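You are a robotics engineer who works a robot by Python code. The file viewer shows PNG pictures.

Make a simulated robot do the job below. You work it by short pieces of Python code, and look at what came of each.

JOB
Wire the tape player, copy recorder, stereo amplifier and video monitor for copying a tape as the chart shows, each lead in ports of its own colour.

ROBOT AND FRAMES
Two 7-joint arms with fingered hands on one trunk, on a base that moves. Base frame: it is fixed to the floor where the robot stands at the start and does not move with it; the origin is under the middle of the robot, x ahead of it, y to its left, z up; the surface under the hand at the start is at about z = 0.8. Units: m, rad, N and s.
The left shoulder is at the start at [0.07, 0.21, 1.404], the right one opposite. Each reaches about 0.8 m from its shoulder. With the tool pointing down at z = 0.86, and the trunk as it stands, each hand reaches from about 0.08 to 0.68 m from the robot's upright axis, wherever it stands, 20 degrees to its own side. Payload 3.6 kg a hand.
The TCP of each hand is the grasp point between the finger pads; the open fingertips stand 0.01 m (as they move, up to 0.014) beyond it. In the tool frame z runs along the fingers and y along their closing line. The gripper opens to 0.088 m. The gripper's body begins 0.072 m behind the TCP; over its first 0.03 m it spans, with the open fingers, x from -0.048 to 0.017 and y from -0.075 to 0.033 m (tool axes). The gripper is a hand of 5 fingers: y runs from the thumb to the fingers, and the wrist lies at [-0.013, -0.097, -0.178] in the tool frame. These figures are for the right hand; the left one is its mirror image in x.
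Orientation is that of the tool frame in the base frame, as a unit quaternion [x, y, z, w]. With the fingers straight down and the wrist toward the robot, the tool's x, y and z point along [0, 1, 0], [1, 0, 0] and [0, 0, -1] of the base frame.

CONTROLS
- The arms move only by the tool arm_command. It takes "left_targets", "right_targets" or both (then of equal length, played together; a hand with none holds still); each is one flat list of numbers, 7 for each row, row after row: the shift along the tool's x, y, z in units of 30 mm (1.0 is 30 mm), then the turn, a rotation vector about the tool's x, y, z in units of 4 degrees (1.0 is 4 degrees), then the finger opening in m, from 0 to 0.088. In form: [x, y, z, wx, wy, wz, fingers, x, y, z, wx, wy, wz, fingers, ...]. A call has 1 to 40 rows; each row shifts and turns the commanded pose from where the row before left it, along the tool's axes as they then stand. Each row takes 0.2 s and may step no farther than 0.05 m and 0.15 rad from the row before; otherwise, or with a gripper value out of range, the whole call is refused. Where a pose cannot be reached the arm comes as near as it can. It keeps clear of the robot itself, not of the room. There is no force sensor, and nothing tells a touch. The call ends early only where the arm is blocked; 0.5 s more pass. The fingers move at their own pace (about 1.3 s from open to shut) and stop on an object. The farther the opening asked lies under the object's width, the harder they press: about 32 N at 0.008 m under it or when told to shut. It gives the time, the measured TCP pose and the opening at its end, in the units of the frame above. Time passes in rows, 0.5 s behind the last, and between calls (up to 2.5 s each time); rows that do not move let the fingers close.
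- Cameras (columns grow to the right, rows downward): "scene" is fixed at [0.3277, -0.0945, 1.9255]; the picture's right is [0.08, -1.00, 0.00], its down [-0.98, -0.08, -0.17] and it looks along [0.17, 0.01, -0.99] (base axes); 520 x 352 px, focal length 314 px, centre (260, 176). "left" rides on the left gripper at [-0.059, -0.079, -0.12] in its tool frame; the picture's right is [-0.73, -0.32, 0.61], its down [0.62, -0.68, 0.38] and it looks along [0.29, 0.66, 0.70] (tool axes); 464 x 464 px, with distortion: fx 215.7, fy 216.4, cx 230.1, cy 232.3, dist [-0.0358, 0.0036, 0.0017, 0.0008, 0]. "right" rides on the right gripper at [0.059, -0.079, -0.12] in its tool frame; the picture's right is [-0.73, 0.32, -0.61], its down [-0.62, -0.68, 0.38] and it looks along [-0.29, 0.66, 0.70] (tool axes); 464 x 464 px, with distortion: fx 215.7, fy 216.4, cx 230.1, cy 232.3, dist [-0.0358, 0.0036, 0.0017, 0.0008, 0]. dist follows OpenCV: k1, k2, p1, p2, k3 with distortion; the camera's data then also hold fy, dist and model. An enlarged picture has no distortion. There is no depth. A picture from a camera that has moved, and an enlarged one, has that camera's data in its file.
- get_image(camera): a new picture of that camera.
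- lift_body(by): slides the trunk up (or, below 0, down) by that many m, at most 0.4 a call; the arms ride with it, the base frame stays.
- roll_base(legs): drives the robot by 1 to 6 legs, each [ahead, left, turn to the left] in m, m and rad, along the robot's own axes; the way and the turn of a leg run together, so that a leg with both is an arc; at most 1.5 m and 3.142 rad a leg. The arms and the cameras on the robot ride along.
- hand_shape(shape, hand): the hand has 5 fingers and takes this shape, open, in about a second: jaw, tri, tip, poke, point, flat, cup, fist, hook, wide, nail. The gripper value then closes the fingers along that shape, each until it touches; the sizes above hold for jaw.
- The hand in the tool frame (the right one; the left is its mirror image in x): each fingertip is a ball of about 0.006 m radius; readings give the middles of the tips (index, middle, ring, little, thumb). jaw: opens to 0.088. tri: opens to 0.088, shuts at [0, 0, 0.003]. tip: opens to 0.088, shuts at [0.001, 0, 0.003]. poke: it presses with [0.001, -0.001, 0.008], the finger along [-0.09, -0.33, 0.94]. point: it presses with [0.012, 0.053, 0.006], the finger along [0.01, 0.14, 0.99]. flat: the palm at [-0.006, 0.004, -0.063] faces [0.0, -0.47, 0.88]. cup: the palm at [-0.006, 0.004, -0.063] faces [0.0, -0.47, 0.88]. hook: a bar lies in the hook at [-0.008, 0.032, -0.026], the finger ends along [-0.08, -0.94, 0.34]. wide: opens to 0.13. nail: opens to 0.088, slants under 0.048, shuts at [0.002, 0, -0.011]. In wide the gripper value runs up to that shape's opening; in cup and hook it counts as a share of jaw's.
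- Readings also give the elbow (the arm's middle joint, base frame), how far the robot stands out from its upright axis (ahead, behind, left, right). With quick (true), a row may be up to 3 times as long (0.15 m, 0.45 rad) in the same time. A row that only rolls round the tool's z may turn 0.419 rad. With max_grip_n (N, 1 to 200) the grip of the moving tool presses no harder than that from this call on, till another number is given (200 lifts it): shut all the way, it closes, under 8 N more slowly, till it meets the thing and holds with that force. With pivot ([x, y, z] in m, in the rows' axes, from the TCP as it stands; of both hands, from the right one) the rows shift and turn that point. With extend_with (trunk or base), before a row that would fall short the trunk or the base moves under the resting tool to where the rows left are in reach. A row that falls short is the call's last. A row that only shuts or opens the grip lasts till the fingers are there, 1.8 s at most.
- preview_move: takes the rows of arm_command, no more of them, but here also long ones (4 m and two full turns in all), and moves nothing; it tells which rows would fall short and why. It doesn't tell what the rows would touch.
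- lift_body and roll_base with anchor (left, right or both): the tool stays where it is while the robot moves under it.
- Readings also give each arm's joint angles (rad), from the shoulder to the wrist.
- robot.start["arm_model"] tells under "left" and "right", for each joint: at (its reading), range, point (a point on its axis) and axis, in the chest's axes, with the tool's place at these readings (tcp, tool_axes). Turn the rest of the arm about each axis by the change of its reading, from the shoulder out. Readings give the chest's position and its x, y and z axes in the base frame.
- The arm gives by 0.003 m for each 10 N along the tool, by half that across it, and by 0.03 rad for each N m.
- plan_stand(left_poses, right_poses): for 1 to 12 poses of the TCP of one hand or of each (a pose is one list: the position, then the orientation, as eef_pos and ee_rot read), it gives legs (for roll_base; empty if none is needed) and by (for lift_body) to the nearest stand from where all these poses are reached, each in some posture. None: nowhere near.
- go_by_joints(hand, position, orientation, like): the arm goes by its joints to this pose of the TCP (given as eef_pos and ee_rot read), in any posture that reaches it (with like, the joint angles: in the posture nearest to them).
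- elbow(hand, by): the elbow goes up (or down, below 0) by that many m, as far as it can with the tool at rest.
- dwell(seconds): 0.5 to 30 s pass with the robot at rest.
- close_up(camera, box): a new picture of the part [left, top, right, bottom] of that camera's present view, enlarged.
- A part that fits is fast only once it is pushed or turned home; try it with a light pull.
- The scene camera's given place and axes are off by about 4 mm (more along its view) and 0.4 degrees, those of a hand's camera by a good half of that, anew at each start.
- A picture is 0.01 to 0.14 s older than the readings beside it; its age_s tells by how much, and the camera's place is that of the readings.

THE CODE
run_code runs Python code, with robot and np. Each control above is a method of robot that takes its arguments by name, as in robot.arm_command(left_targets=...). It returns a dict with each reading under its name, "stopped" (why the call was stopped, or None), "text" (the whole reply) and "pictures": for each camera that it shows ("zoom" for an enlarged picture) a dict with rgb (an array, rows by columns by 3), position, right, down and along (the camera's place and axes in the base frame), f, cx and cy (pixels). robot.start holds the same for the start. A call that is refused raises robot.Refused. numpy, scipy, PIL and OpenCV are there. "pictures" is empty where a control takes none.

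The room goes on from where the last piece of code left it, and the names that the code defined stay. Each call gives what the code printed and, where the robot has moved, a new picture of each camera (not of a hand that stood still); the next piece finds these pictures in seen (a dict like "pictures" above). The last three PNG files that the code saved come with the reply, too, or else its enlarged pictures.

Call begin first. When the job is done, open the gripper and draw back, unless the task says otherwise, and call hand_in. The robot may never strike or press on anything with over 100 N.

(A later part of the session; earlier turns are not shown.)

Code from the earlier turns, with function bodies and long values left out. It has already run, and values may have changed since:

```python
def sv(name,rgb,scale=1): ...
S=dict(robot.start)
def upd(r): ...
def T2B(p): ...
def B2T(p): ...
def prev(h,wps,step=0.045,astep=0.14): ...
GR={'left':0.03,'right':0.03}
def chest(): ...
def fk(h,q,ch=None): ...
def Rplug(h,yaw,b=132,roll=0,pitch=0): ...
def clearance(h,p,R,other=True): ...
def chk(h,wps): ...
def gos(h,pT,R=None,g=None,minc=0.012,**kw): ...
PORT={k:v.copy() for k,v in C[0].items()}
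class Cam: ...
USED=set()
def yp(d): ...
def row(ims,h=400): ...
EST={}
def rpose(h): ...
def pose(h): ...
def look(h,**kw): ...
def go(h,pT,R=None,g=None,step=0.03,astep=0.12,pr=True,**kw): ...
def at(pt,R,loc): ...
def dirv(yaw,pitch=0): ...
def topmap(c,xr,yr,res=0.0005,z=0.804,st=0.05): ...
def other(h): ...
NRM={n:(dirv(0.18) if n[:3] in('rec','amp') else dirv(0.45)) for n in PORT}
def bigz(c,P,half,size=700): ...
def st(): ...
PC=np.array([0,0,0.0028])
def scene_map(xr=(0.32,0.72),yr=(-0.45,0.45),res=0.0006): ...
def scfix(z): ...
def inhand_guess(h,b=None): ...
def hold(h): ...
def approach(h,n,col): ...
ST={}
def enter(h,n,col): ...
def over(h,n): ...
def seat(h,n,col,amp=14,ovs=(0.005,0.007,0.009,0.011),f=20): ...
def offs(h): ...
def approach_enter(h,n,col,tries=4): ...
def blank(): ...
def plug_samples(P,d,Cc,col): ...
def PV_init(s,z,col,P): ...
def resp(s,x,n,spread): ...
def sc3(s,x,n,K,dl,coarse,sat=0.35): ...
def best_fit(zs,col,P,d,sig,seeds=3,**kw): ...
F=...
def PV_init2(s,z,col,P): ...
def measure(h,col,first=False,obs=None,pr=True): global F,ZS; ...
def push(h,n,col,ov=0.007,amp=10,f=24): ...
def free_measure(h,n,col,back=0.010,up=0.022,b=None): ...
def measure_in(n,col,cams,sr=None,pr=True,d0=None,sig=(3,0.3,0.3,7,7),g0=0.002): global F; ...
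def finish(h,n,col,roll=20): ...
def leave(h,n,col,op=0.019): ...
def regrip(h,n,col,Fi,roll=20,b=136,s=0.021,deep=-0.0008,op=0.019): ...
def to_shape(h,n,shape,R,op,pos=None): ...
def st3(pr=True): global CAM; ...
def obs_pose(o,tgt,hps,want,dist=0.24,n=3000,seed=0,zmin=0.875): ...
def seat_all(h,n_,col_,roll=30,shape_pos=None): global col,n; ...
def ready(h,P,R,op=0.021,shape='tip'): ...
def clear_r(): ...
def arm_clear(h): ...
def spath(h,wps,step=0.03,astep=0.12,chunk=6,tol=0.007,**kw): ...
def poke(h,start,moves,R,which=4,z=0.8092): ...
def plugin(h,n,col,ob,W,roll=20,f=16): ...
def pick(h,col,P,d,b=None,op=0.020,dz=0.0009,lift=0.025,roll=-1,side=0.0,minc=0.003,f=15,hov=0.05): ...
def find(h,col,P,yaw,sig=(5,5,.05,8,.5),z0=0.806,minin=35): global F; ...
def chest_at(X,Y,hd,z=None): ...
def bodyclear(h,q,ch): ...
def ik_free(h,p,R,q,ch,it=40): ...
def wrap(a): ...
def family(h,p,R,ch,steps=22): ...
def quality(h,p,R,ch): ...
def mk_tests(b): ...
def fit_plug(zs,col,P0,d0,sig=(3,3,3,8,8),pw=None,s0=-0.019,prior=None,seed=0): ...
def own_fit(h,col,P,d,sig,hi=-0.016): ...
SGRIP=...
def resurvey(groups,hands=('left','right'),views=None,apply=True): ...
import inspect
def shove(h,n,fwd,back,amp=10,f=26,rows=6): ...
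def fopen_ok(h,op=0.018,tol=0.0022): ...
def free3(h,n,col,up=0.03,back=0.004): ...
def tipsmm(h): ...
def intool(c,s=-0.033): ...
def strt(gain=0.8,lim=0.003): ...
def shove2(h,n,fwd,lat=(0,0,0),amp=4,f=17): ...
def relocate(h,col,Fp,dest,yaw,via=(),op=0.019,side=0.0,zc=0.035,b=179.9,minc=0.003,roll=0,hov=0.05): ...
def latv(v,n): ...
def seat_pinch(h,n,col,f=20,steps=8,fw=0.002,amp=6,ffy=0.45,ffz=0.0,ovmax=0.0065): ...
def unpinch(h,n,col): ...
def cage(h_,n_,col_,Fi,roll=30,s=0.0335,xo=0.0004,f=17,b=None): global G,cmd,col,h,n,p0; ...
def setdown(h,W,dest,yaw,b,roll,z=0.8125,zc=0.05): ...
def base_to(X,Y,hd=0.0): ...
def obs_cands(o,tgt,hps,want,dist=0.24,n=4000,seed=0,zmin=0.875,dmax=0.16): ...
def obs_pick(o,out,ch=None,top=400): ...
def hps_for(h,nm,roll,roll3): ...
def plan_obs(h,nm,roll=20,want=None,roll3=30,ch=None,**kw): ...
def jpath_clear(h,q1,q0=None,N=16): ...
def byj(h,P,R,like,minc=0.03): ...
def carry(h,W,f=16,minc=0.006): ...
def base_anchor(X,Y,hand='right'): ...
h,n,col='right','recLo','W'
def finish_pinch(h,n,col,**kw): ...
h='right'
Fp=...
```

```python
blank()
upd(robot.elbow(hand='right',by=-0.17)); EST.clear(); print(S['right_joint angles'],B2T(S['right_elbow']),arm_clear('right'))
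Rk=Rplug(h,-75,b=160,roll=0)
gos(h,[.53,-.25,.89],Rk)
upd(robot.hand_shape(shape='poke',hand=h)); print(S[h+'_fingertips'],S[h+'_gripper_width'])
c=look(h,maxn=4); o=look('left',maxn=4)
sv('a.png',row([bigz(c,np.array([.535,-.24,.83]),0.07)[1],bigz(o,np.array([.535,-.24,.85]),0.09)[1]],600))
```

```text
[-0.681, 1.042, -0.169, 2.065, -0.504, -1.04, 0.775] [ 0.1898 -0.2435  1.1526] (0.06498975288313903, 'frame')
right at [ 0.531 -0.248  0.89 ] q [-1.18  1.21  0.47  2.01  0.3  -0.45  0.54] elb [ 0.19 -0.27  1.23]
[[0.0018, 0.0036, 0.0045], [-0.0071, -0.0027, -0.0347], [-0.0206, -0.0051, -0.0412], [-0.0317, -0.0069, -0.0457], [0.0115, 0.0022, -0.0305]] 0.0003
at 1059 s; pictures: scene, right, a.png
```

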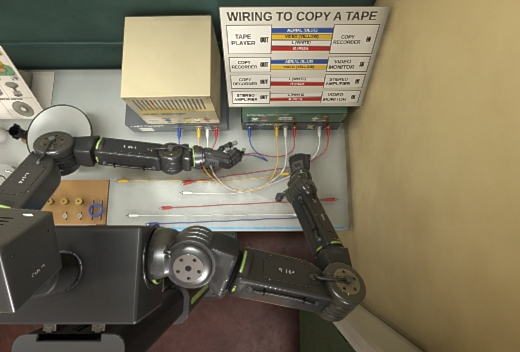

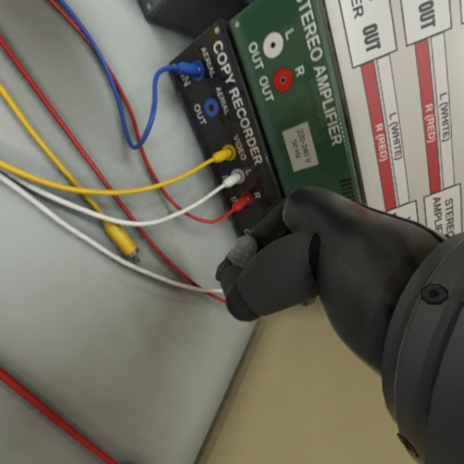

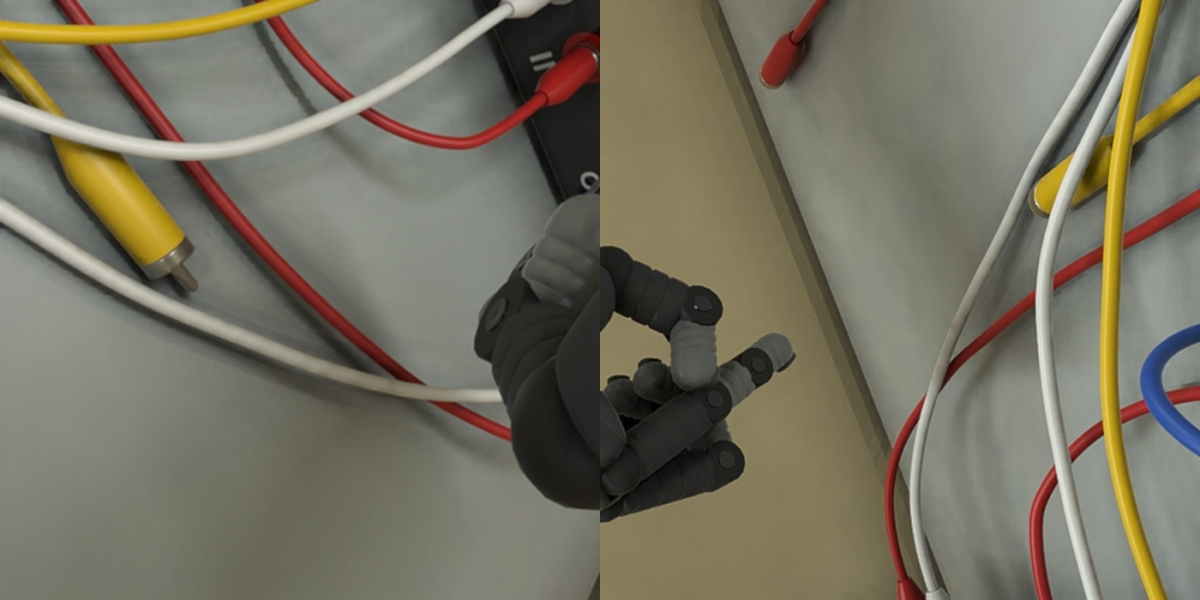

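```python
blank()
GR[h]=0.0
tipv=np.array(S[h+'_fingertips'][0])
try:
    go(h,at([.538,-.243,.845],Rk,tipv),Rk,pr=False,step=0.015); c=look(h,maxn=4); print(B2T(c.tool()[0]+c.tool()[1]@tipv),c.n,S[h+'_fingertips'][0])
    go(h,at([.538,-.243,.810],Rk,tipv),Rk,pr=False,step=0.008); c=look(h,maxn=4); print(B2T(c.tool()[0]+c.tool()[1]@tipv),c.n,S[h+'_fingertips'][0]); im1=bigz(c,np.array([.53,-.235,.81]),0.06)[1]
    go(h,at([.503,-.275,.810],Rk,tipv),Rk,pr=False,step=0.008); c=look(h,maxn=4); im2=bigz(c,np.array([.52,-.24,.81]),0.07)[1]
    go(h,at([.513,-.266,.812],Rk,tipv),Rk,pr=False,step=0.008)
    go(h,at([.523,-.256,.87],Rk,tipv),Rk,pr=False,step=0.015)
finally:
    c=look(h,maxn=4)
    sv('a.png',row([im1,im2,topmap(c.img(),(0.44,0.62),(-0.34,-0.12),0.0005,z=0.806)],450))
```

```text
[ 0.5371 -0.2445  0.8443] 3 [0.0021, 0.0008, 0.0032]
[ 0.5375 -0.2429  0.8098] 2 [0.0021, 0.0008, 0.0032]
at 1066 s; pictures: scene, right, a.png
```

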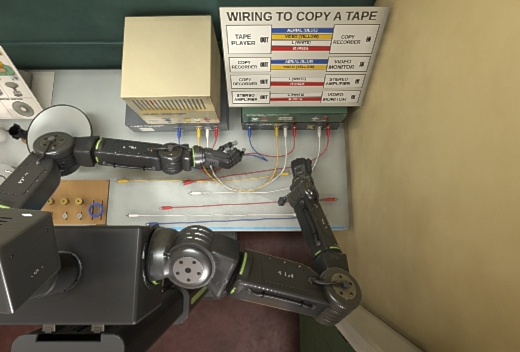

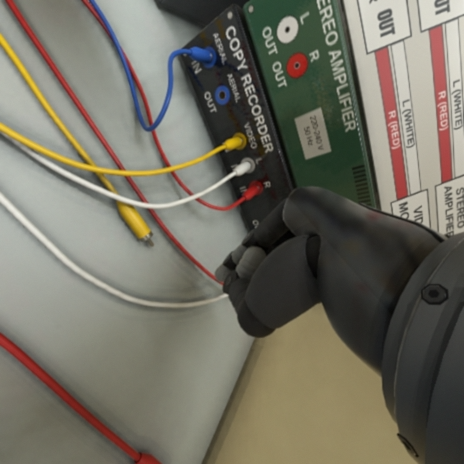

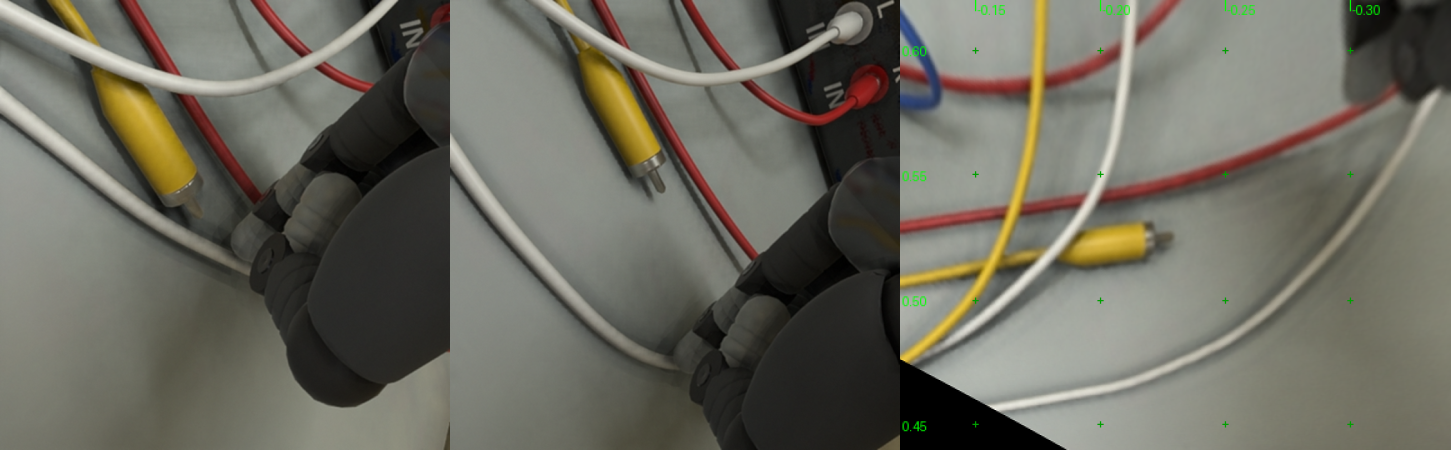

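```python
blank()
src=inspect.getsource(pick)
src=src.replace("f=15,hov=0.05):","f=15,hov=0.05,entry=0.0):")
src=src.replace("gos(h,at(G+[0,0,hov],R,PC)","gos(h,at(G+entry*d+[0,0,hov],R,PC)").replace("gos(h,at(G+[0,0,0.012],R,PC),R,g=op,minc=minc,pr=False,step=0.015); look(h,maxn=4)","gos(h,at(G+entry*d+[0,0,0.012],R,PC),R,g=op,minc=minc,pr=False,step=0.015); look(h,maxn=4)\n    if entry: gos(h,at(G+entry*d+[0,0,0.002],R,PC),R,g=op,minc=0.002,pr=False,step=0.006); look(h,maxn=4)")
exec(src); PICKSRC=src
h,n,col='right','recVo','Y'
ims=[]
try:
    ready(h,[.525,-.235,.875],Rplug(h,-82,b=132,roll=-1),op=0.0175,shape='tip')
    Fp=find(h,'Y',[.5246,-.221],-82,sig=(4,4,.05,8,.5),minin=30)
    ims=pick(h,col,Fp['P'],Fp['d'],op=0.0175,entry=0.024,lift=0.008)
    print(S[h+'_joint angles'])
finally:
    c=look(h,maxn=4); o=look('left',maxn=4)
    sv('a.png',row(ims+[bigz(c,np.array([.522,-.2,.815]),0.05)[1],bigz(o,np.array([.522,-.2,.815]),0.06)[1]],400))
```

```text
right grip 0.0161 ix [-0.0003, 0.0123, 0.0023] th [0.0005, -0.0138, 0.0028]
found [ 0.5248 -0.2212  0.806 ] [-82.1   0. ] [68] n 4 raw z,pitch [ 0.806 -0.2  ]
pick err [-0.9 -0.5 -0.7] n 3 inl [44] thumb x -0.0013
right grip 0.0113 ix [0.0015, 0.0113, 0.0027] th [-0.0008, -0.0094, 0.0013]
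right grip 0.0097 ix [0.0002, 0.0101, 0.003] th [-0.0017, -0.0077, 0.0013]
lifted w 0.0095 offs [0.3, 1.0] inl [33] dx [ 0.1  0.  -0.5 -2.5  3.4]
[-0.606, 0.536, -0.061, 1.909, -0.705, -0.808, 0.457]
at 1079 s; pictures: scene, right, a.png
```

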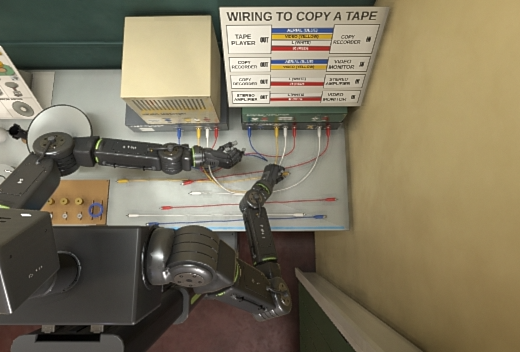

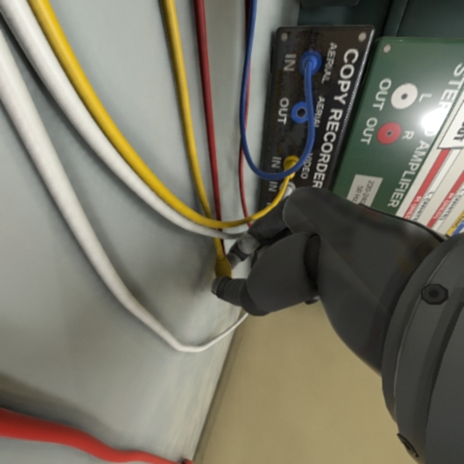

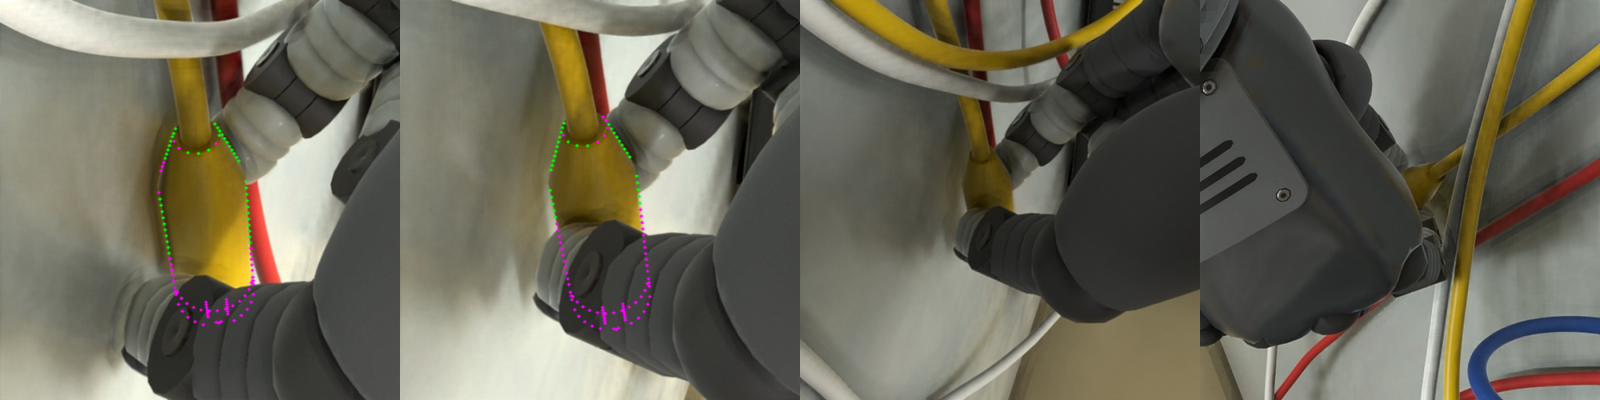

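```python
blank()
try:
    carry(h,[([.529,-.245,.828],-80,0),([.545,-.30,.853],-62,10),([.60,-.30,.856],-22,22)],minc=0.008)
    base_anchor(.20,.16)
    ob=plan_obs(h,n,roll=22,roll3=30)
    plugin(h,n,col,ob,[],roll=22)
    print(B2T(S[h+'_elbow']),arm_clear(h))
finally:
    sv('a.png',row(F['ims'],380))
```

```text
w 0.0092 q [-0.35  1.4  -0.46  1.56 -0.29  0.04  0.13] elb [ 0.27 -0.28  1.23]
None base [0.2   0.164 1.296] w 0.0089 q [-0.17  1.41 -0.69  1.76 -0.22 -0.18  0.08] [ 0.28 -0.34  1.23] (0.04698736115662695, 'wall')
obs [ 0.554 -0.185  0.935] [-63.46   2.64 -16.65   0.3  357.46 336.04] [ 0.36 -0.88 -0.31] [ 0.96 -0.28 -1.76  1.   -0.79  0.35  0.4 ]
w 0.0089 q [0.328, 1.365, -1.145, 1.491, -0.305, 0.271, -0.068]
gap 31.6 lat -2.90 1.45 yp [-3.9  0. ] inl [39, 28] hold 20.8 offs [0.5, 1.1] w 0.0089 n 3 3
[ 0.3077 -0.341   1.2161] (0.04990007170719914, 'wall')
at 1088 s; pictures: scene, right, left, a.png
```

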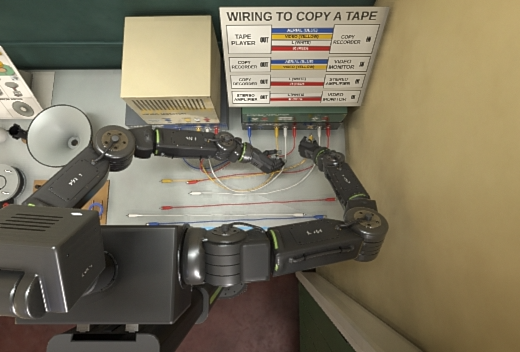

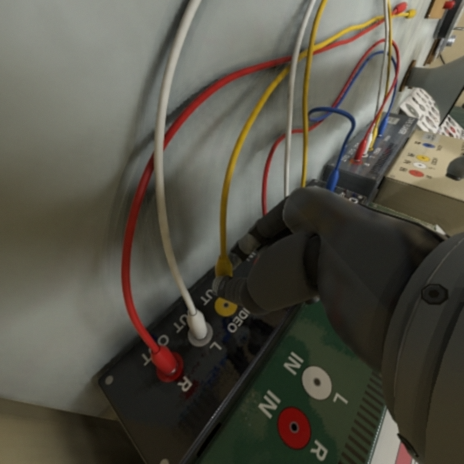

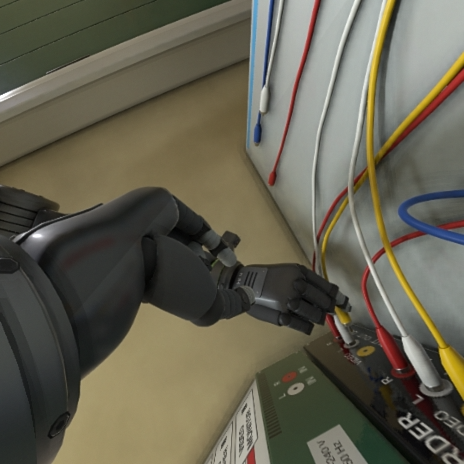

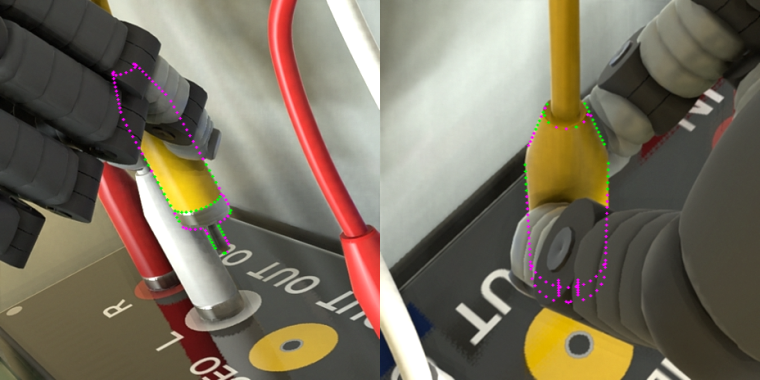

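```python
blank()
ims=[]; print(arm_clear('left'),clearance('left',*pose('left')))
try:
    approach_enter(h,n,col); print(S[h+'_joint angles'],arm_clear(h),clearance(h,*pose(h)))
    Fi,ims=finish_pinch(h,n,col,amp=6,ffy=0.3)
finally:
    sv('a.png',row(ims or F['ims'],450))
```

```text
(0.060264952906788606, 'left') (0.05700125684707649, 'left:wrist')
gap 14.1 lat -0.71 -1.34 yp [-3.  -1.7] inl [38, 35] hold 21.1 offs [-1.1, 2.4] w 0.0096 n 2 3
gap 6.9 lat -0.57 0.01 yp [-1.   0.3] inl [33, 35] hold 19.8 offs [0.9, 1.2] w 0.009 n 2 3
[0.41, 1.283, -1.15, 1.325, -0.398, 0.463, -0.113] (0.04979415637968742, 'wall') (0.03261916610894167, 'right:th1')
gap 5.3 lat -0.21 0.01 yp [2.  0.2] inl [35, 37] hold 19.2 offs [0.1, 2.6] w 0.0073 n 2 3
    overdrive 0.4 drift [0. 0. 0.]
gap 4.7 lat -0.29 -0.03 yp [ 1.2 -0.1] inl [30, 38] hold 18.6 offs [0.3, 0.7] w 0.0073 n 2 3
    overdrive 1.2 drift [0.  0.3 0.3]
gap 4.0 lat -0.61 -0.10 yp [ 0.6 -0.2] inl [30, 38] hold 18.2 offs [0.3, 0.7] w 0.0073 n 2 3
    overdrive 2.1 drift [0.  0.4 0.3]
gap 2.7 lat -0.35 -0.12 yp [ 2.  -1.3] inl [30, 38] hold 18.0 offs [0.1, 0.5] w 0.0073 n 2 3
    overdrive 2.5 drift [0.  0.3 0.8]
gap 0.6 lat -0.14 0.03 yp [2.2 0.3] inl [33, 40] hold 18.4 offs [-0.6, 1.9] w 0.0073 n 2 3
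    overdrive 2.8 drift [0. 0. 0.]
gap -0.1 lat 0.05 0.01 yp [ 2.2 -0.5] inl [23, 37] hold 17.6 offs [-0.4, 2.3] w 0.0073 n 2 3
    overdrive 3.2 drift [0.  0.3 0.5]
gap -0.3 lat -0.16 0.11 yp [0.5 0.1] inl [22, 38] hold 17.0 offs [-0.2, 2.4] w 0.0074 n 2 3
right grip 0.0189 ix [0.0006, 0.0156, 0.004] th [0.0002, -0.0148, 0.0017]
recVo free: gap -0.2 yp [ 0.1 -0.1] inl [64, 68]
at 1116 s; pictures: scene, right, a.png
```

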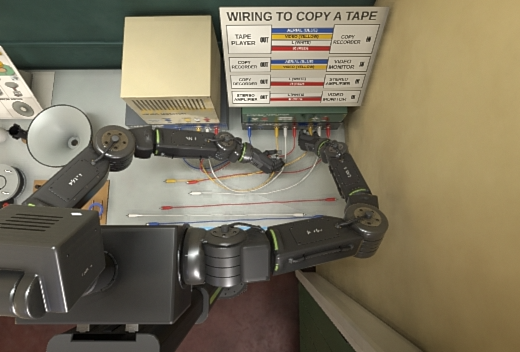

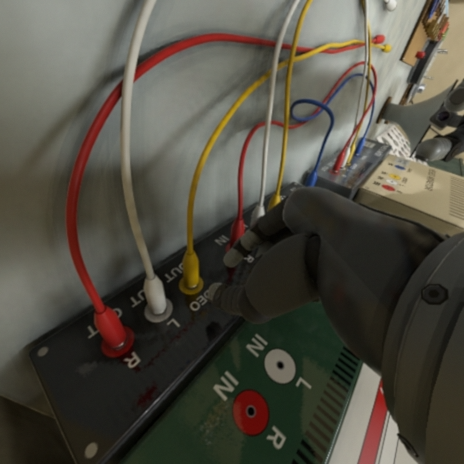

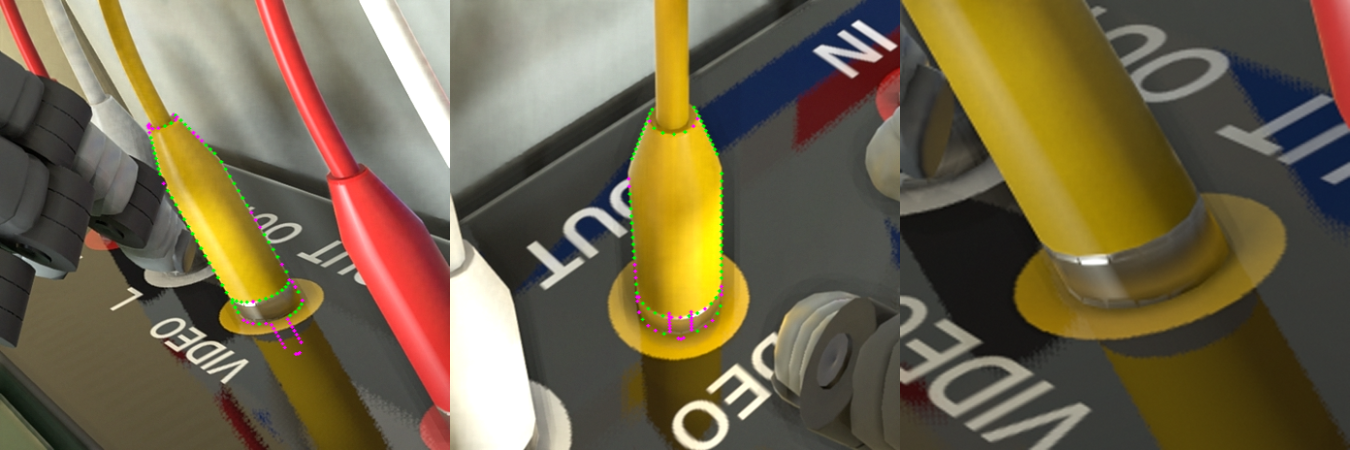

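```python
blank()
USED.add('recVo'); h='right'
COLOF={'A':'B','V':'Y','L':'W','R':'R'}
def gaps(names,cams):
    ims=[]
    for n_ in names:
        F_=measure_in(n_,COLOF[n_[3]],cams,sig=(2,0.3,0.3,3,3),g0=0.0005); ims.append(F_['ims'][0])
    return ims
gos(h,[.61,-.30,.915],Rplug(h,0,b=132,roll=20))
c=look('right',maxn=4); o=look('left',maxn=4); print(c.n,o.n)
ims=gaps(['recRo','recLo','recVo','recRi','recLi','recVi'],[o,c])
gos('left',[.55,.0,1.02],Rplug('left',-35,b=132,roll=5),pr=False)
gos('left',[.54,.36,1.08],Rplug('left',0,b=135,roll=10))
sv('a.png',row(ims,250)); sv('b.png',scene_map())
```

```text
right at [ 0.611 -0.298  0.916] q [ 0.32  1.6  -1.13  1.73 -0.22  0.27 -0.03] elb [ 0.29 -0.35  1.28]
3 2
recRo free: gap -0.2 yp [-0.6  1.5] inl [33, 71]
recLo free: gap -0.2 yp [-0.4  1.2] inl [53, 50]
recVo free: gap -0.3 yp [-0.3 -0.1] inl [66, 59]
recRi free: gap 0.0 yp [0.2 1.5] inl [64, 47]
recLi free: gap -0.3 yp [-0.1  1.1] inl [69, 60]
Traceback (most recent call last):
  File "code156", line 11, in <module>
    ims=gaps(['recRo','recLo','recVo','recRi','recLi','recVi'],[o,c])
  File "code156", line 7, in gaps
    F_=measure_in(n_,COLOF[n_[3]],cams,sig=(2,0.3,0.3,3,3),g0=0.0005); ims.append(F_['ims'][0])
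  File "code64", line 9, in measure_in
    z=c.zoom(P-0.015*d0,0.028); z['srange']=(-1,0.0) if sr is None else sr[i]; zs.append(z)
                                ~^^^^^^^^^^
TypeError: 'NoneType' object does not support item assignment
at 1117 s; pictures: scene, right
```

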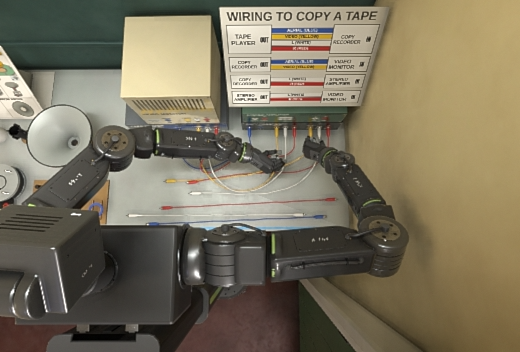

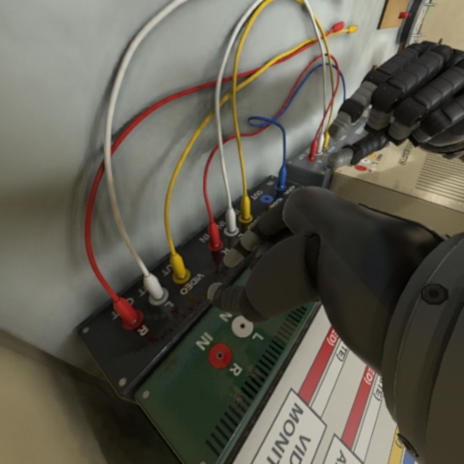

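```python
blank()
gos('left',[.55,.0,1.02],Rplug('left',-35,b=132,roll=5),pr=False)
gos('left',[.54,.36,1.08],Rplug('left',0,b=135,roll=10))
sv('b.png',scene_map())
```

```text
Traceback (most recent call last):
  File "code157", line 3, in <module>
    gos('left',[.54,.36,1.08],Rplug('left',0,b=135,roll=10))
    ~~~^^^^^^^^^^^^^^^^^^^^^^^^^^^^^^^^^^^^^^^^^^^^^^^^^^^^^
  File "code14", line 36, in gos
    return go(h,pT,R,g,**kw)
  File "code19", line 36, in go
    r=spath(h,[(p,R,g)],step,astep,**kw)
  File "code74", line 17, in spath
    if np.linalg.norm(p1-p)>tol or Rot.from_matrix(R1@R.T).magnitude()>0.04: raise Abort('fell short %s q %s | %s'%(B2T(p1-p),S[h+'_joint angles'],[l for l in r['text'].split('\n') if 'short' in l]))
                                                                             ^^^^^^^^^^^^^^^^^^^^^^^^^^^^^^^^^^^^^^^^^^^^^^^^^^^^^^^^^^^^^^^^^^^^^^^^^^^^^^^^^^^^^^^^^^^^^^^^^^^^^^^^^^^^^^^^^^^^^^^^^^
Abort: fell short [ 0.0006 -0.0089 -0.0025] q [1.576, 0.677, -2.042, 2.525, 0.281, -0.815, 0.136] | ['left hand out of reach, approached as far as the arm can: row 6 (row 6: joint 4 at its end (1 is at the shoulder); short by 0.009 m and 0.017 rad)']
at 1122 s; pictures: scene, left
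```

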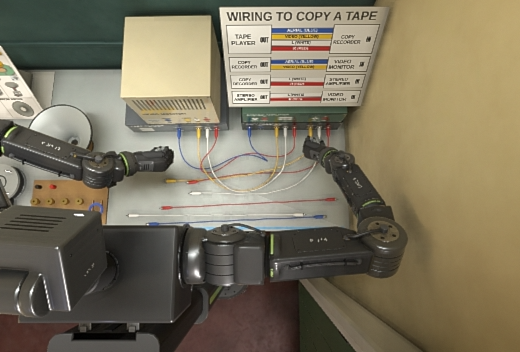

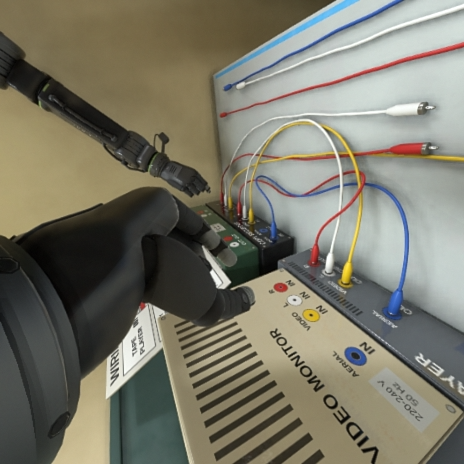

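```python
blank()
EST.clear(); print(B2T(pose('left')[0]))
W=[(T2B([.60,.22,1.0]),Rplug('left',-10,b=135,roll=5),GR['left']),(T2B([.61,.34,.98]),Rplug('left',0,b=135,roll=10),GR['left'])]
t=prev('left',W); print(t[:100],chk('left',W))
if t.startswith('every'):
    spath('left',W); print(S['left_joint angles'],arm_clear('left'))
sv('b.png',scene_map())
```

```text
[0.5462 0.1578 1.0446]
every row is in reach
left fingertips at the last pose, as now bent (base frame): [[0.586, 0.372, 0. (0.04441460341718059, 'horn:th2')
[1.484, 1.208, -2.182, 2.361, 0.122, -0.548, 0.023] (0.11317765153702136, 'horn')
at 1124 s; pictures: scene, left, b.png
```

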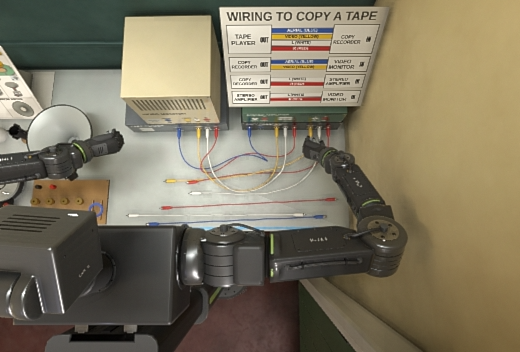

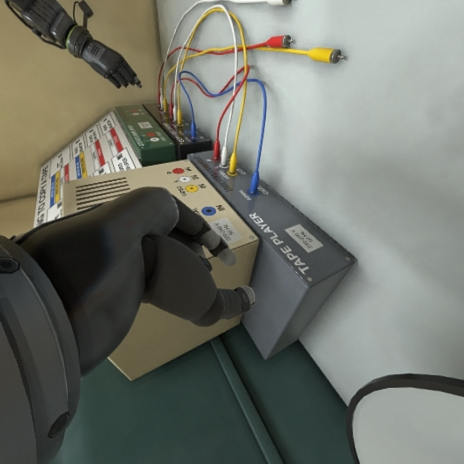

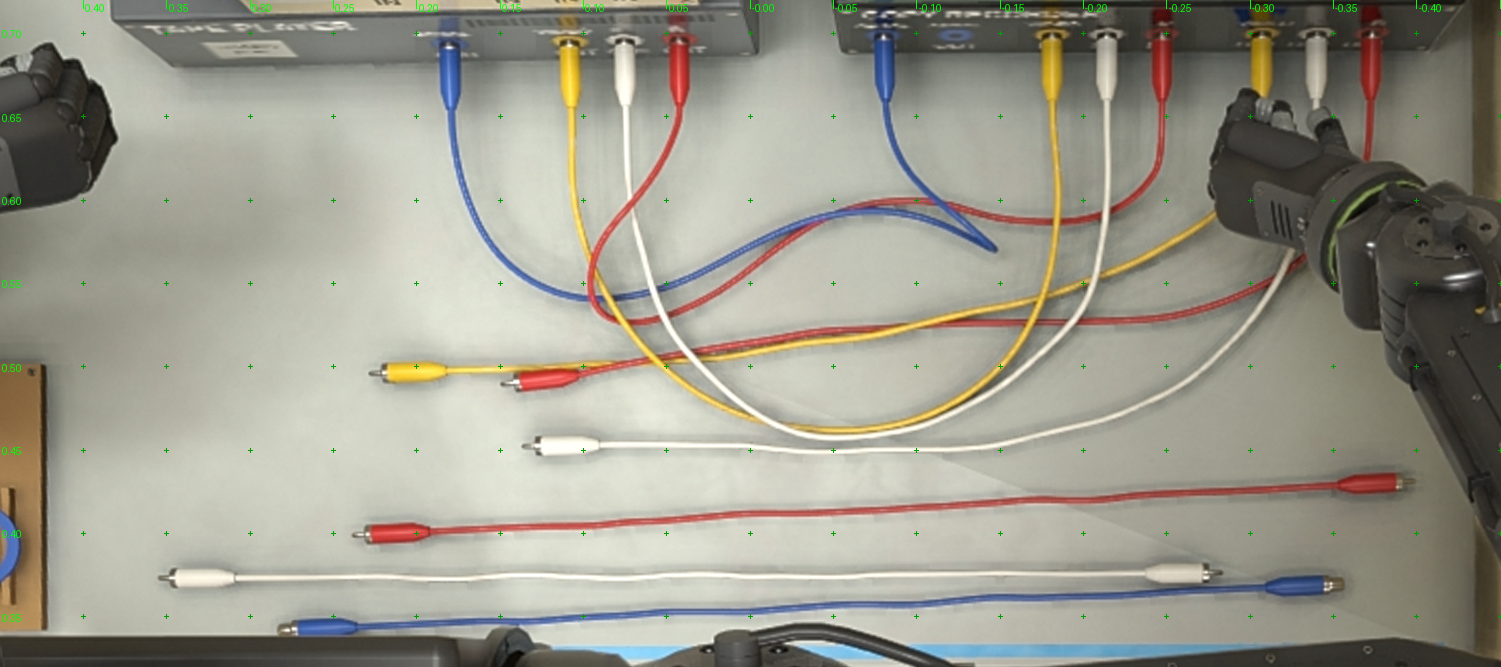

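```python
blank()
h='right'
R9=Rplug(h,90,b=132,roll=-1)
W=[(T2B([.58,-.15,.97]),Rplug(h,30,b=132,roll=10),.02),(T2B([.52,.08,.93]),Rplug(h,70,b=132,roll=3),.02),(T2B([.497,.20,.868]),R9,.02)]
print(chk(h,W)); print(prev(h,W+[(T2B([.497,.20,.81]),R9,.02),(T2B([.44,.17,.87]),Rplug(h,110,b=132,roll=5),.02),(T2B([.53,.19,.87]),Rplug(h,70,b=132,roll=0),.02)])[:600])
ch=chest()
for P,y in (([.497,.2],90),([.49,.12],95),([.453,.105],90),([.38,.05],110),([.40,-.08],70),([.44,-.2],30),([.5,-.28],10)):
    R=Rplug(h,y,b=132,roll=-1); p=T2B(at([*P,.807 if y>=90 and P[0]>.4 else .86],R,PC)); v,q=quality(h,p,R,ch); print(P,y,round(v,2),None if q is None else (q.round(2),B2T(fk(h,q,ch)[2][3]).round(2)),clearance(h,p,R))
```

```text
(0.024767494722141625, 'left:wrist')
every row is in reach
right fingertips at the last pose, as now bent (base frame): [[0.5, 0.237, 0.867], [0.51, 0.206, 0.901], [0.514, 0.209, 0.916], [0.515, 0.211, 0.926], [0.528, 0.228, 0.868]]
[0.497, 0.2] 90 0.54 (array([ 1.02,  0.36, -2.02,  1.35, -0.69,  0.87,  0.04]), array([ 0.51, -0.13,  1.13])) (0.012887353700021262, 'table:th1')
[0.49, 0.12] 95 0.41 (array([ 1.1 ,  0.49, -2.15,  1.41, -0.61,  0.95, -0.14]), array([ 0.51, -0.17,  1.15])) (0.012887353700021262, 'table:th1')
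[0.453, 0.105] 90 0.54 (array([ 0.96,  0.67, -2.  ,  1.59, -0.84,  0.87,  0.  ]), array([ 0.47, -0.21,  1.14])) (0.012887353700021262, 'table:th1')
[0.38, 0.05] 110 0.37 (array([ 1.09,  0.81, -2.1 ,  1.89, -1.06,  1.05,  0.04]), array([ 0.46, -0.25,  1.18])) (0.0658873537000212, 'table:th1')
[0.4, -0.08] 70 0.52 (array([ 0.88,  1.37, -1.97,  1.86, -0.72,  0.89, -0.27]), array([ 0.33, -0.34,  1.23])) (0.0658873537000212, 'table:th1')
[0.44, -0.2] 30 0.55 (array([-0.1 ,  1.55, -1.11,  1.66,  0.  ,  0.86, -0.63]), array([ 0.28, -0.35,  1.26])) (0.0562028687684995, 'wall:wrist')
[0.5, -0.28] 10 0.53 (array([-0.6 ,  1.47, -0.49,  1.45,  0.16,  0.88, -0.49]), array([ 0.26, -0.35,  1.25])) (0.005421900377115985, 'wall:wrist')
at 1124 s; pictures: scene
```

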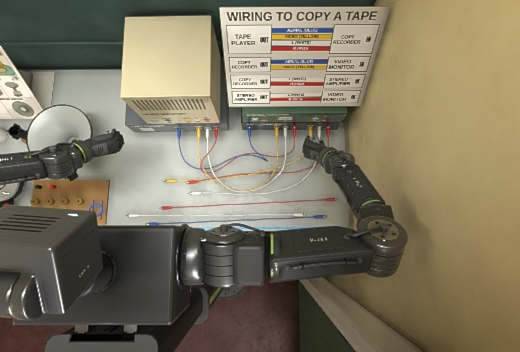

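```python
blank()
try:
    R9=Rplug(h,90,b=143,roll=-1)
    W=[(T2B([.58,-.15,.97]),Rplug(h,30,b=132,roll=10),.02),(T2B([.52,.08,.93]),Rplug(h,70,b=138,roll=3),.02),(T2B([.497,.20,.868]),R9,.02)]
    print(chk(h,W)); spath(h,W); print(S[h+'_joint angles'],arm_clear(h))
    Fp=find(h,'Y',[.497,.220],90,sig=(6,6,.05,10,.5),minin=30)
finally:
    c=look(h,maxn=4); o=look('left',maxn=4)
    sv('a.png',row([F['ims'][0],bigz(o,np.array([.5,.12,.815]),0.12)[1]],550))
```

```text
(0.024397249154883227, 'left:wrist')
[0.792, 0.456, -1.48, 1.627, -1.375, 1.199, 0.717] (0.029636594528387454, 'left')
found [0.4956 0.2262 0.806 ] [92.1  0. ] [85] n 0 raw z,pitch [ 0.806 -0.6  ]
at 1132 s; pictures: scene, right, a.png
```

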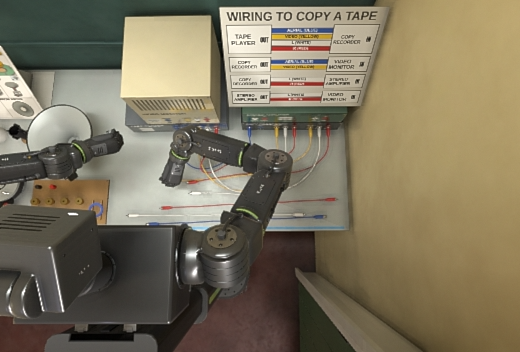

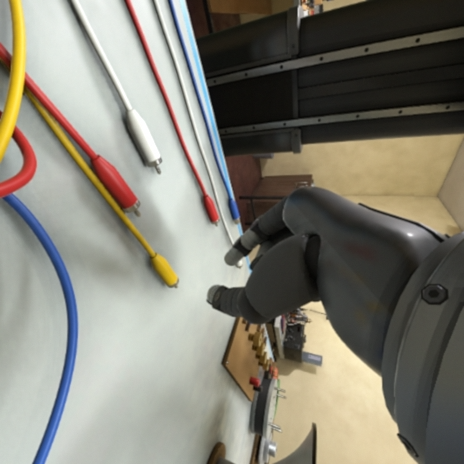

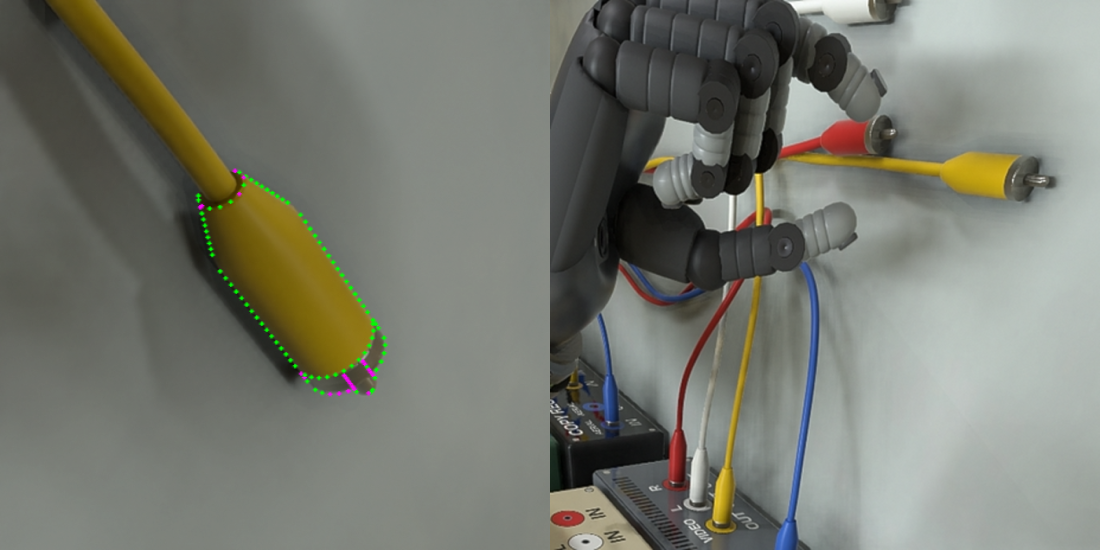

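```python
blank()
ims=[]
try:
    FpR=Fp; Fp=find('left','Y',[.497,.222],91,sig=(5,5,.05,8,.5),minin=30)
    print(B2T(rpose(h)[0]),B2T(pose(h)[0]))
    ims=pick(h,'Y',Fp['P'],Fp['d'],b=143,op=0.020,lift=0.012,f=14)
finally:
    c=look(h,maxn=4); o=look('left',maxn=4)
    sv('a.png',row(ims+[bigz(o,np.array([.496,.2,.82]),0.04)[1]],450))
```

```text
found [0.4953 0.2257 0.806 ] [92.3  0. ] [74] n 4 raw z,pitch [ 0.806 -0.1  ]
[0.4968 0.199  0.865 ] [0.4956 0.1994 0.8651]
pick err [-2.8  1.6 -1.2] n 0 inl [33] thumb x -0.0012
pick err [-0.4  0.2 -0.1] n 0 inl [36] thumb x -0.0009
right grip 0.011 ix [0.001, 0.0101, 0.0031] th [0.0001, -0.0116, 0.002]
right grip 0.011 ix [0.001, 0.0101, 0.0031] th [0.0008, -0.0101, 0.002]
lifted w 0.0092 offs [-0.5, 0.8] inl [27] dx [ 0.3 -1.6 -0.8  2.5  1.4]
at 1139 s; pictures: scene, right, a.png
```

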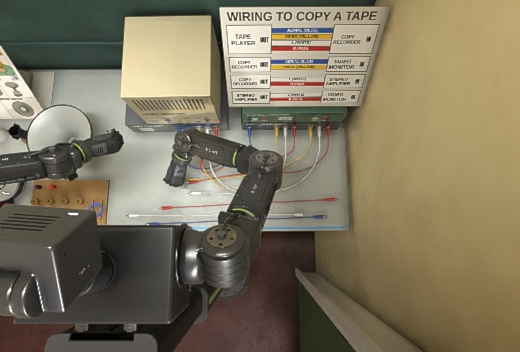

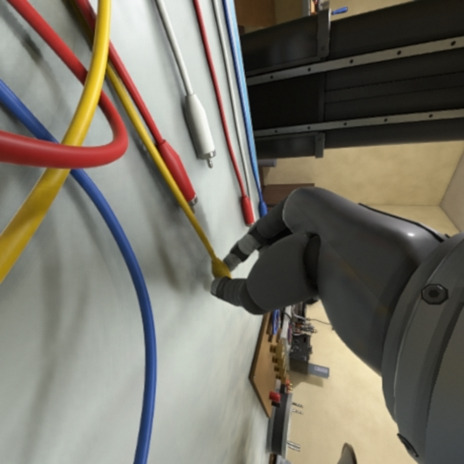

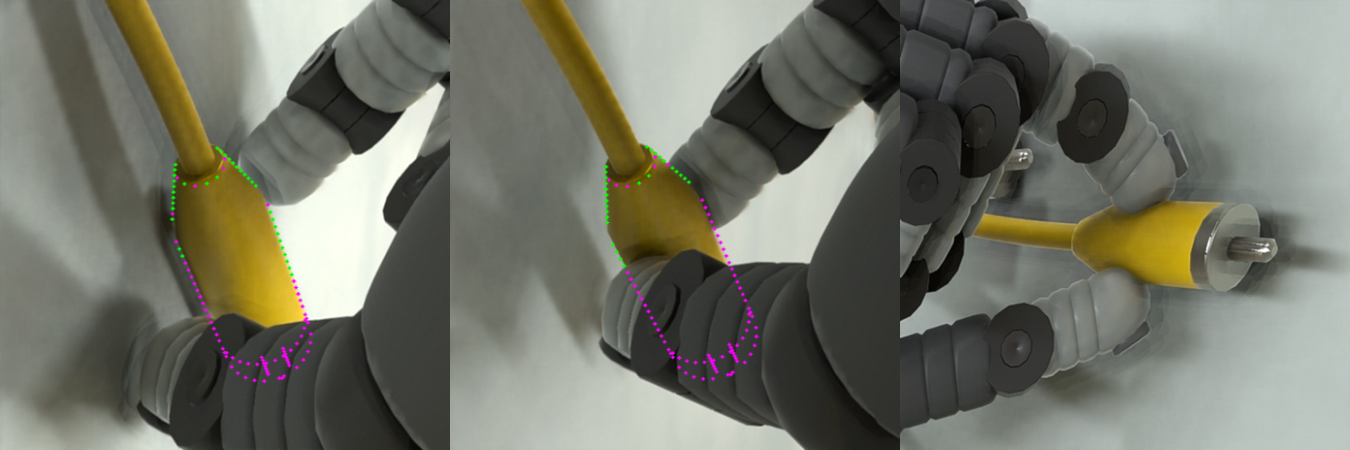

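```python
blank()
ims=[]
def mv(P,y,b=143,roll=0,step=0.015):
    R=Rplug(h,y,b=b,roll=roll); gos(h,at(P,R,PC),R,g=0.0,minc=0.005,pr=False,step=step); print('w',S[h+'_gripper_width'],np.round(S[h+'_joint angles'],2))
try:
    mv([.455,.197,.822],102); c=Cam(h); o=look('left',maxn=4); ims+= [c.img()['rgb'],bigz(o,np.array([.48,.12,.815]),0.10)[1]]
    mv([.420,.178,.824],112); c=Cam(h); o=look('left',maxn=4); ims+= [c.img()['rgb'],bigz(o,np.array([.47,.12,.815]),0.10)[1]]
finally:
    sv('a.png',row(ims,400))
```

```text
w 0.0 [ 0.82  0.39 -1.66  1.54 -1.35  1.19  0.52]
w 0.0 [ 0.86  0.4  -1.76  1.62 -1.36  1.22  0.47]
at 1142 s; pictures: scene, right, a.png
```

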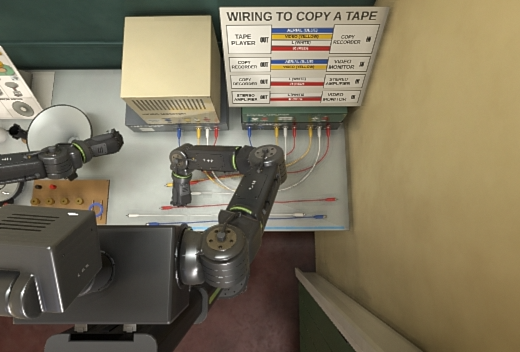

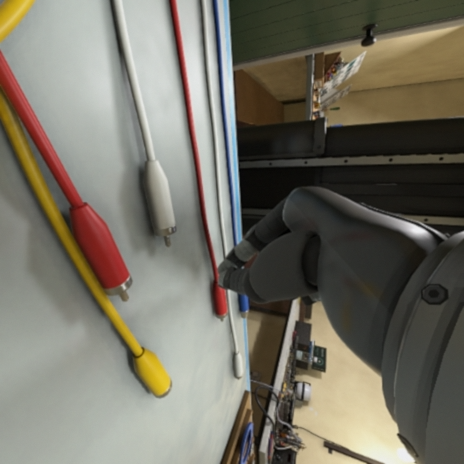

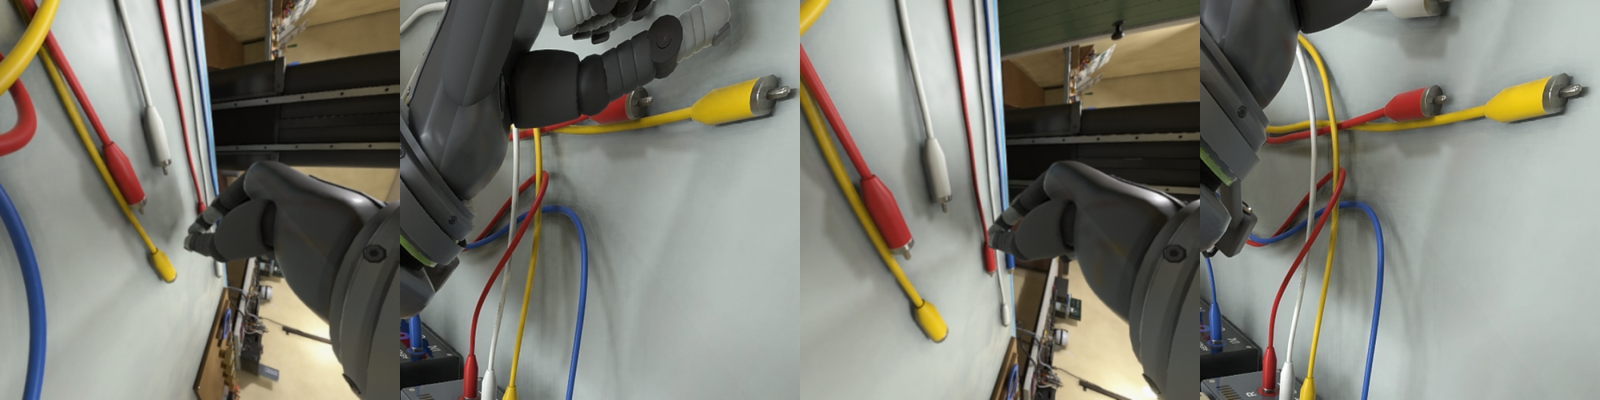

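```python
blank()
ims=[]
try:
    mv([.44,.19,.85],70)
    Fp=find('left','Y',[.485,.222],98,sig=(8,8,.05,10,.5),minin=30)
    G=Fp['P']-0.022*Fp['d']; print(G)
    mv([G[0]-.024,G[1],.83],60); mv([G[0]-.024,G[1],.8095],60,step=0.006)
    mv([.533,G[1]-.004,.8095],60,step=0.008); mv([.528,G[1]-.004,.86],60)
    gos(h,[.485,.15,.875],Rplug(h,92,b=132,roll=-1),g=0.019)
finally:
    c=Cam(h); o=look('left',maxn=4)
    sv('a.png',row([topmap(c.img(),(0.38,0.60),(0.04,0.28),0.0005,z=0.806),topmap(o.img(),(0.38,0.60),(0.0,0.28),0.0005,z=0.806)],500))
```

```text
w 0.0 [ 0.79  0.64 -1.72  1.94 -1.6   0.69  1.12]
found [0.4796 0.222  0.806 ] [101.5   0. ] [67] n 4 raw z,pitch [0.806 0.2  ]
[0.4839 0.2005 0.806 ]
w 0.0 [ 0.73  0.63 -1.7   1.89 -1.72  0.56  1.26]
w 0.0 [ 0.7   0.6  -1.7   1.8  -1.67  0.56  1.19]
w 0.0 [ 0.76  0.54 -1.61  1.6  -1.4   0.68  0.93]
w 0.0 [ 0.84  0.61 -1.61  1.79 -1.46  0.68  1.1 ]
right at [0.484 0.151 0.875] q [ 0.8   0.66 -1.54  1.7  -1.15  1.13  0.37] elb [ 0.46 -0.21  1.11]
at 1152 s; pictures: scene, right, a.png
```

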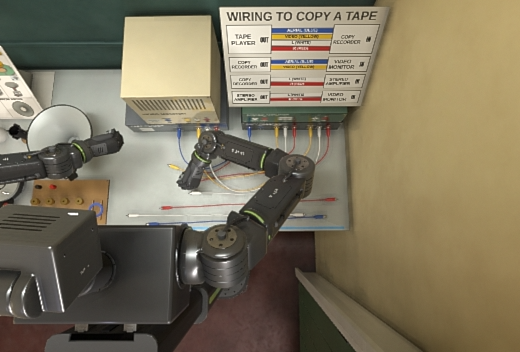

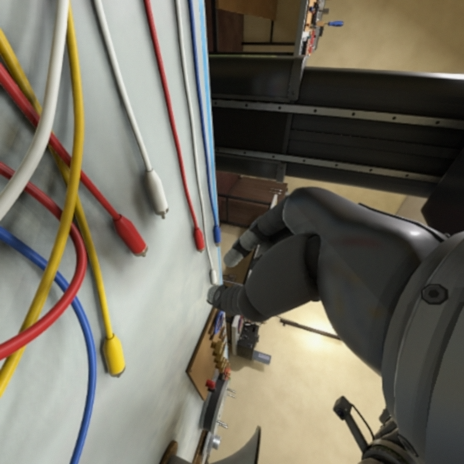

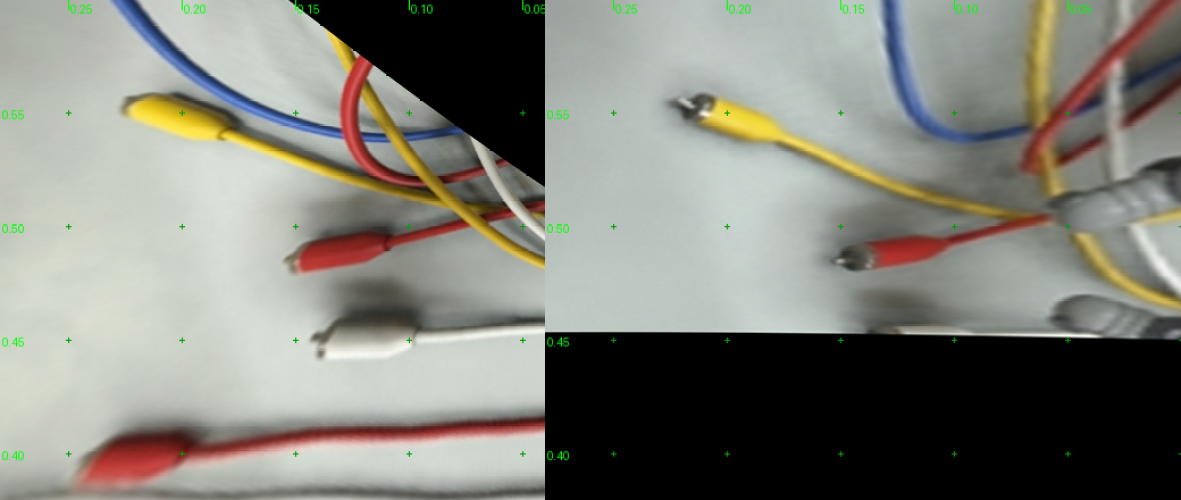

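```python
blank()
h,n,col='right','ampRi','R'
ims=[]
try:
    Fp=find('left','R',[.485,.143],103,sig=(5,5,.05,8,.5),minin=30)
    R=Rplug(h,yp(Fp['d'])[0],b=132,roll=-1); print(clearance(h,T2B(at(Fp['P']-SGRIP*Fp['d'],R,PC)),R))
    dd=dirv(min(yp(Fp['d'])[0],101)); Pp=Fp['P']-SGRIP*Fp['d']+SGRIP*dd
    ims=pick(h,col,Pp,dd,op=0.019,dz=0.0005,lift=0.02)
    carry(h,[([.45,.11,.86],100,3),([.405,.05,.885],95,8),([.395,-.04,.90],80,10)],minc=0.006)
finally:
    c=Cam(h); o=look('left',maxn=4)
    sv('a.png',row(ims+[bigz(o,np.array([.48,0.0,.84]),0.18)[1]],450))
```

```text
found [0.4867 0.1454 0.806 ] [99.3  0. ] [67] n 4 raw z,pitch [0.806 0.4  ]
(0.011887353700021261, 'table:th1')
pick err [0.3 0.2 0.3] n 0 inl [14] thumb x -0.0013
right grip 0.012 ix [0.0007, 0.0099, 0.0027] th [-0.0001, -0.0106, 0.0017]
right grip 0.011 ix [0.0009, 0.01, 0.0034] th [-0.0001, -0.0106, 0.0017]
lifted w 0.0107 offs [-1.3, 0.3] inl [37] dx [ 0.3 -1.6  0.2  1.7  0.7]
w 0.0082 q [ 0.72  1.44 -1.68  2.16 -1.12  0.84 -0.03] elb [ 0.31 -0.35  1.24]
at 1163 s; pictures: scene, right, a.png
```

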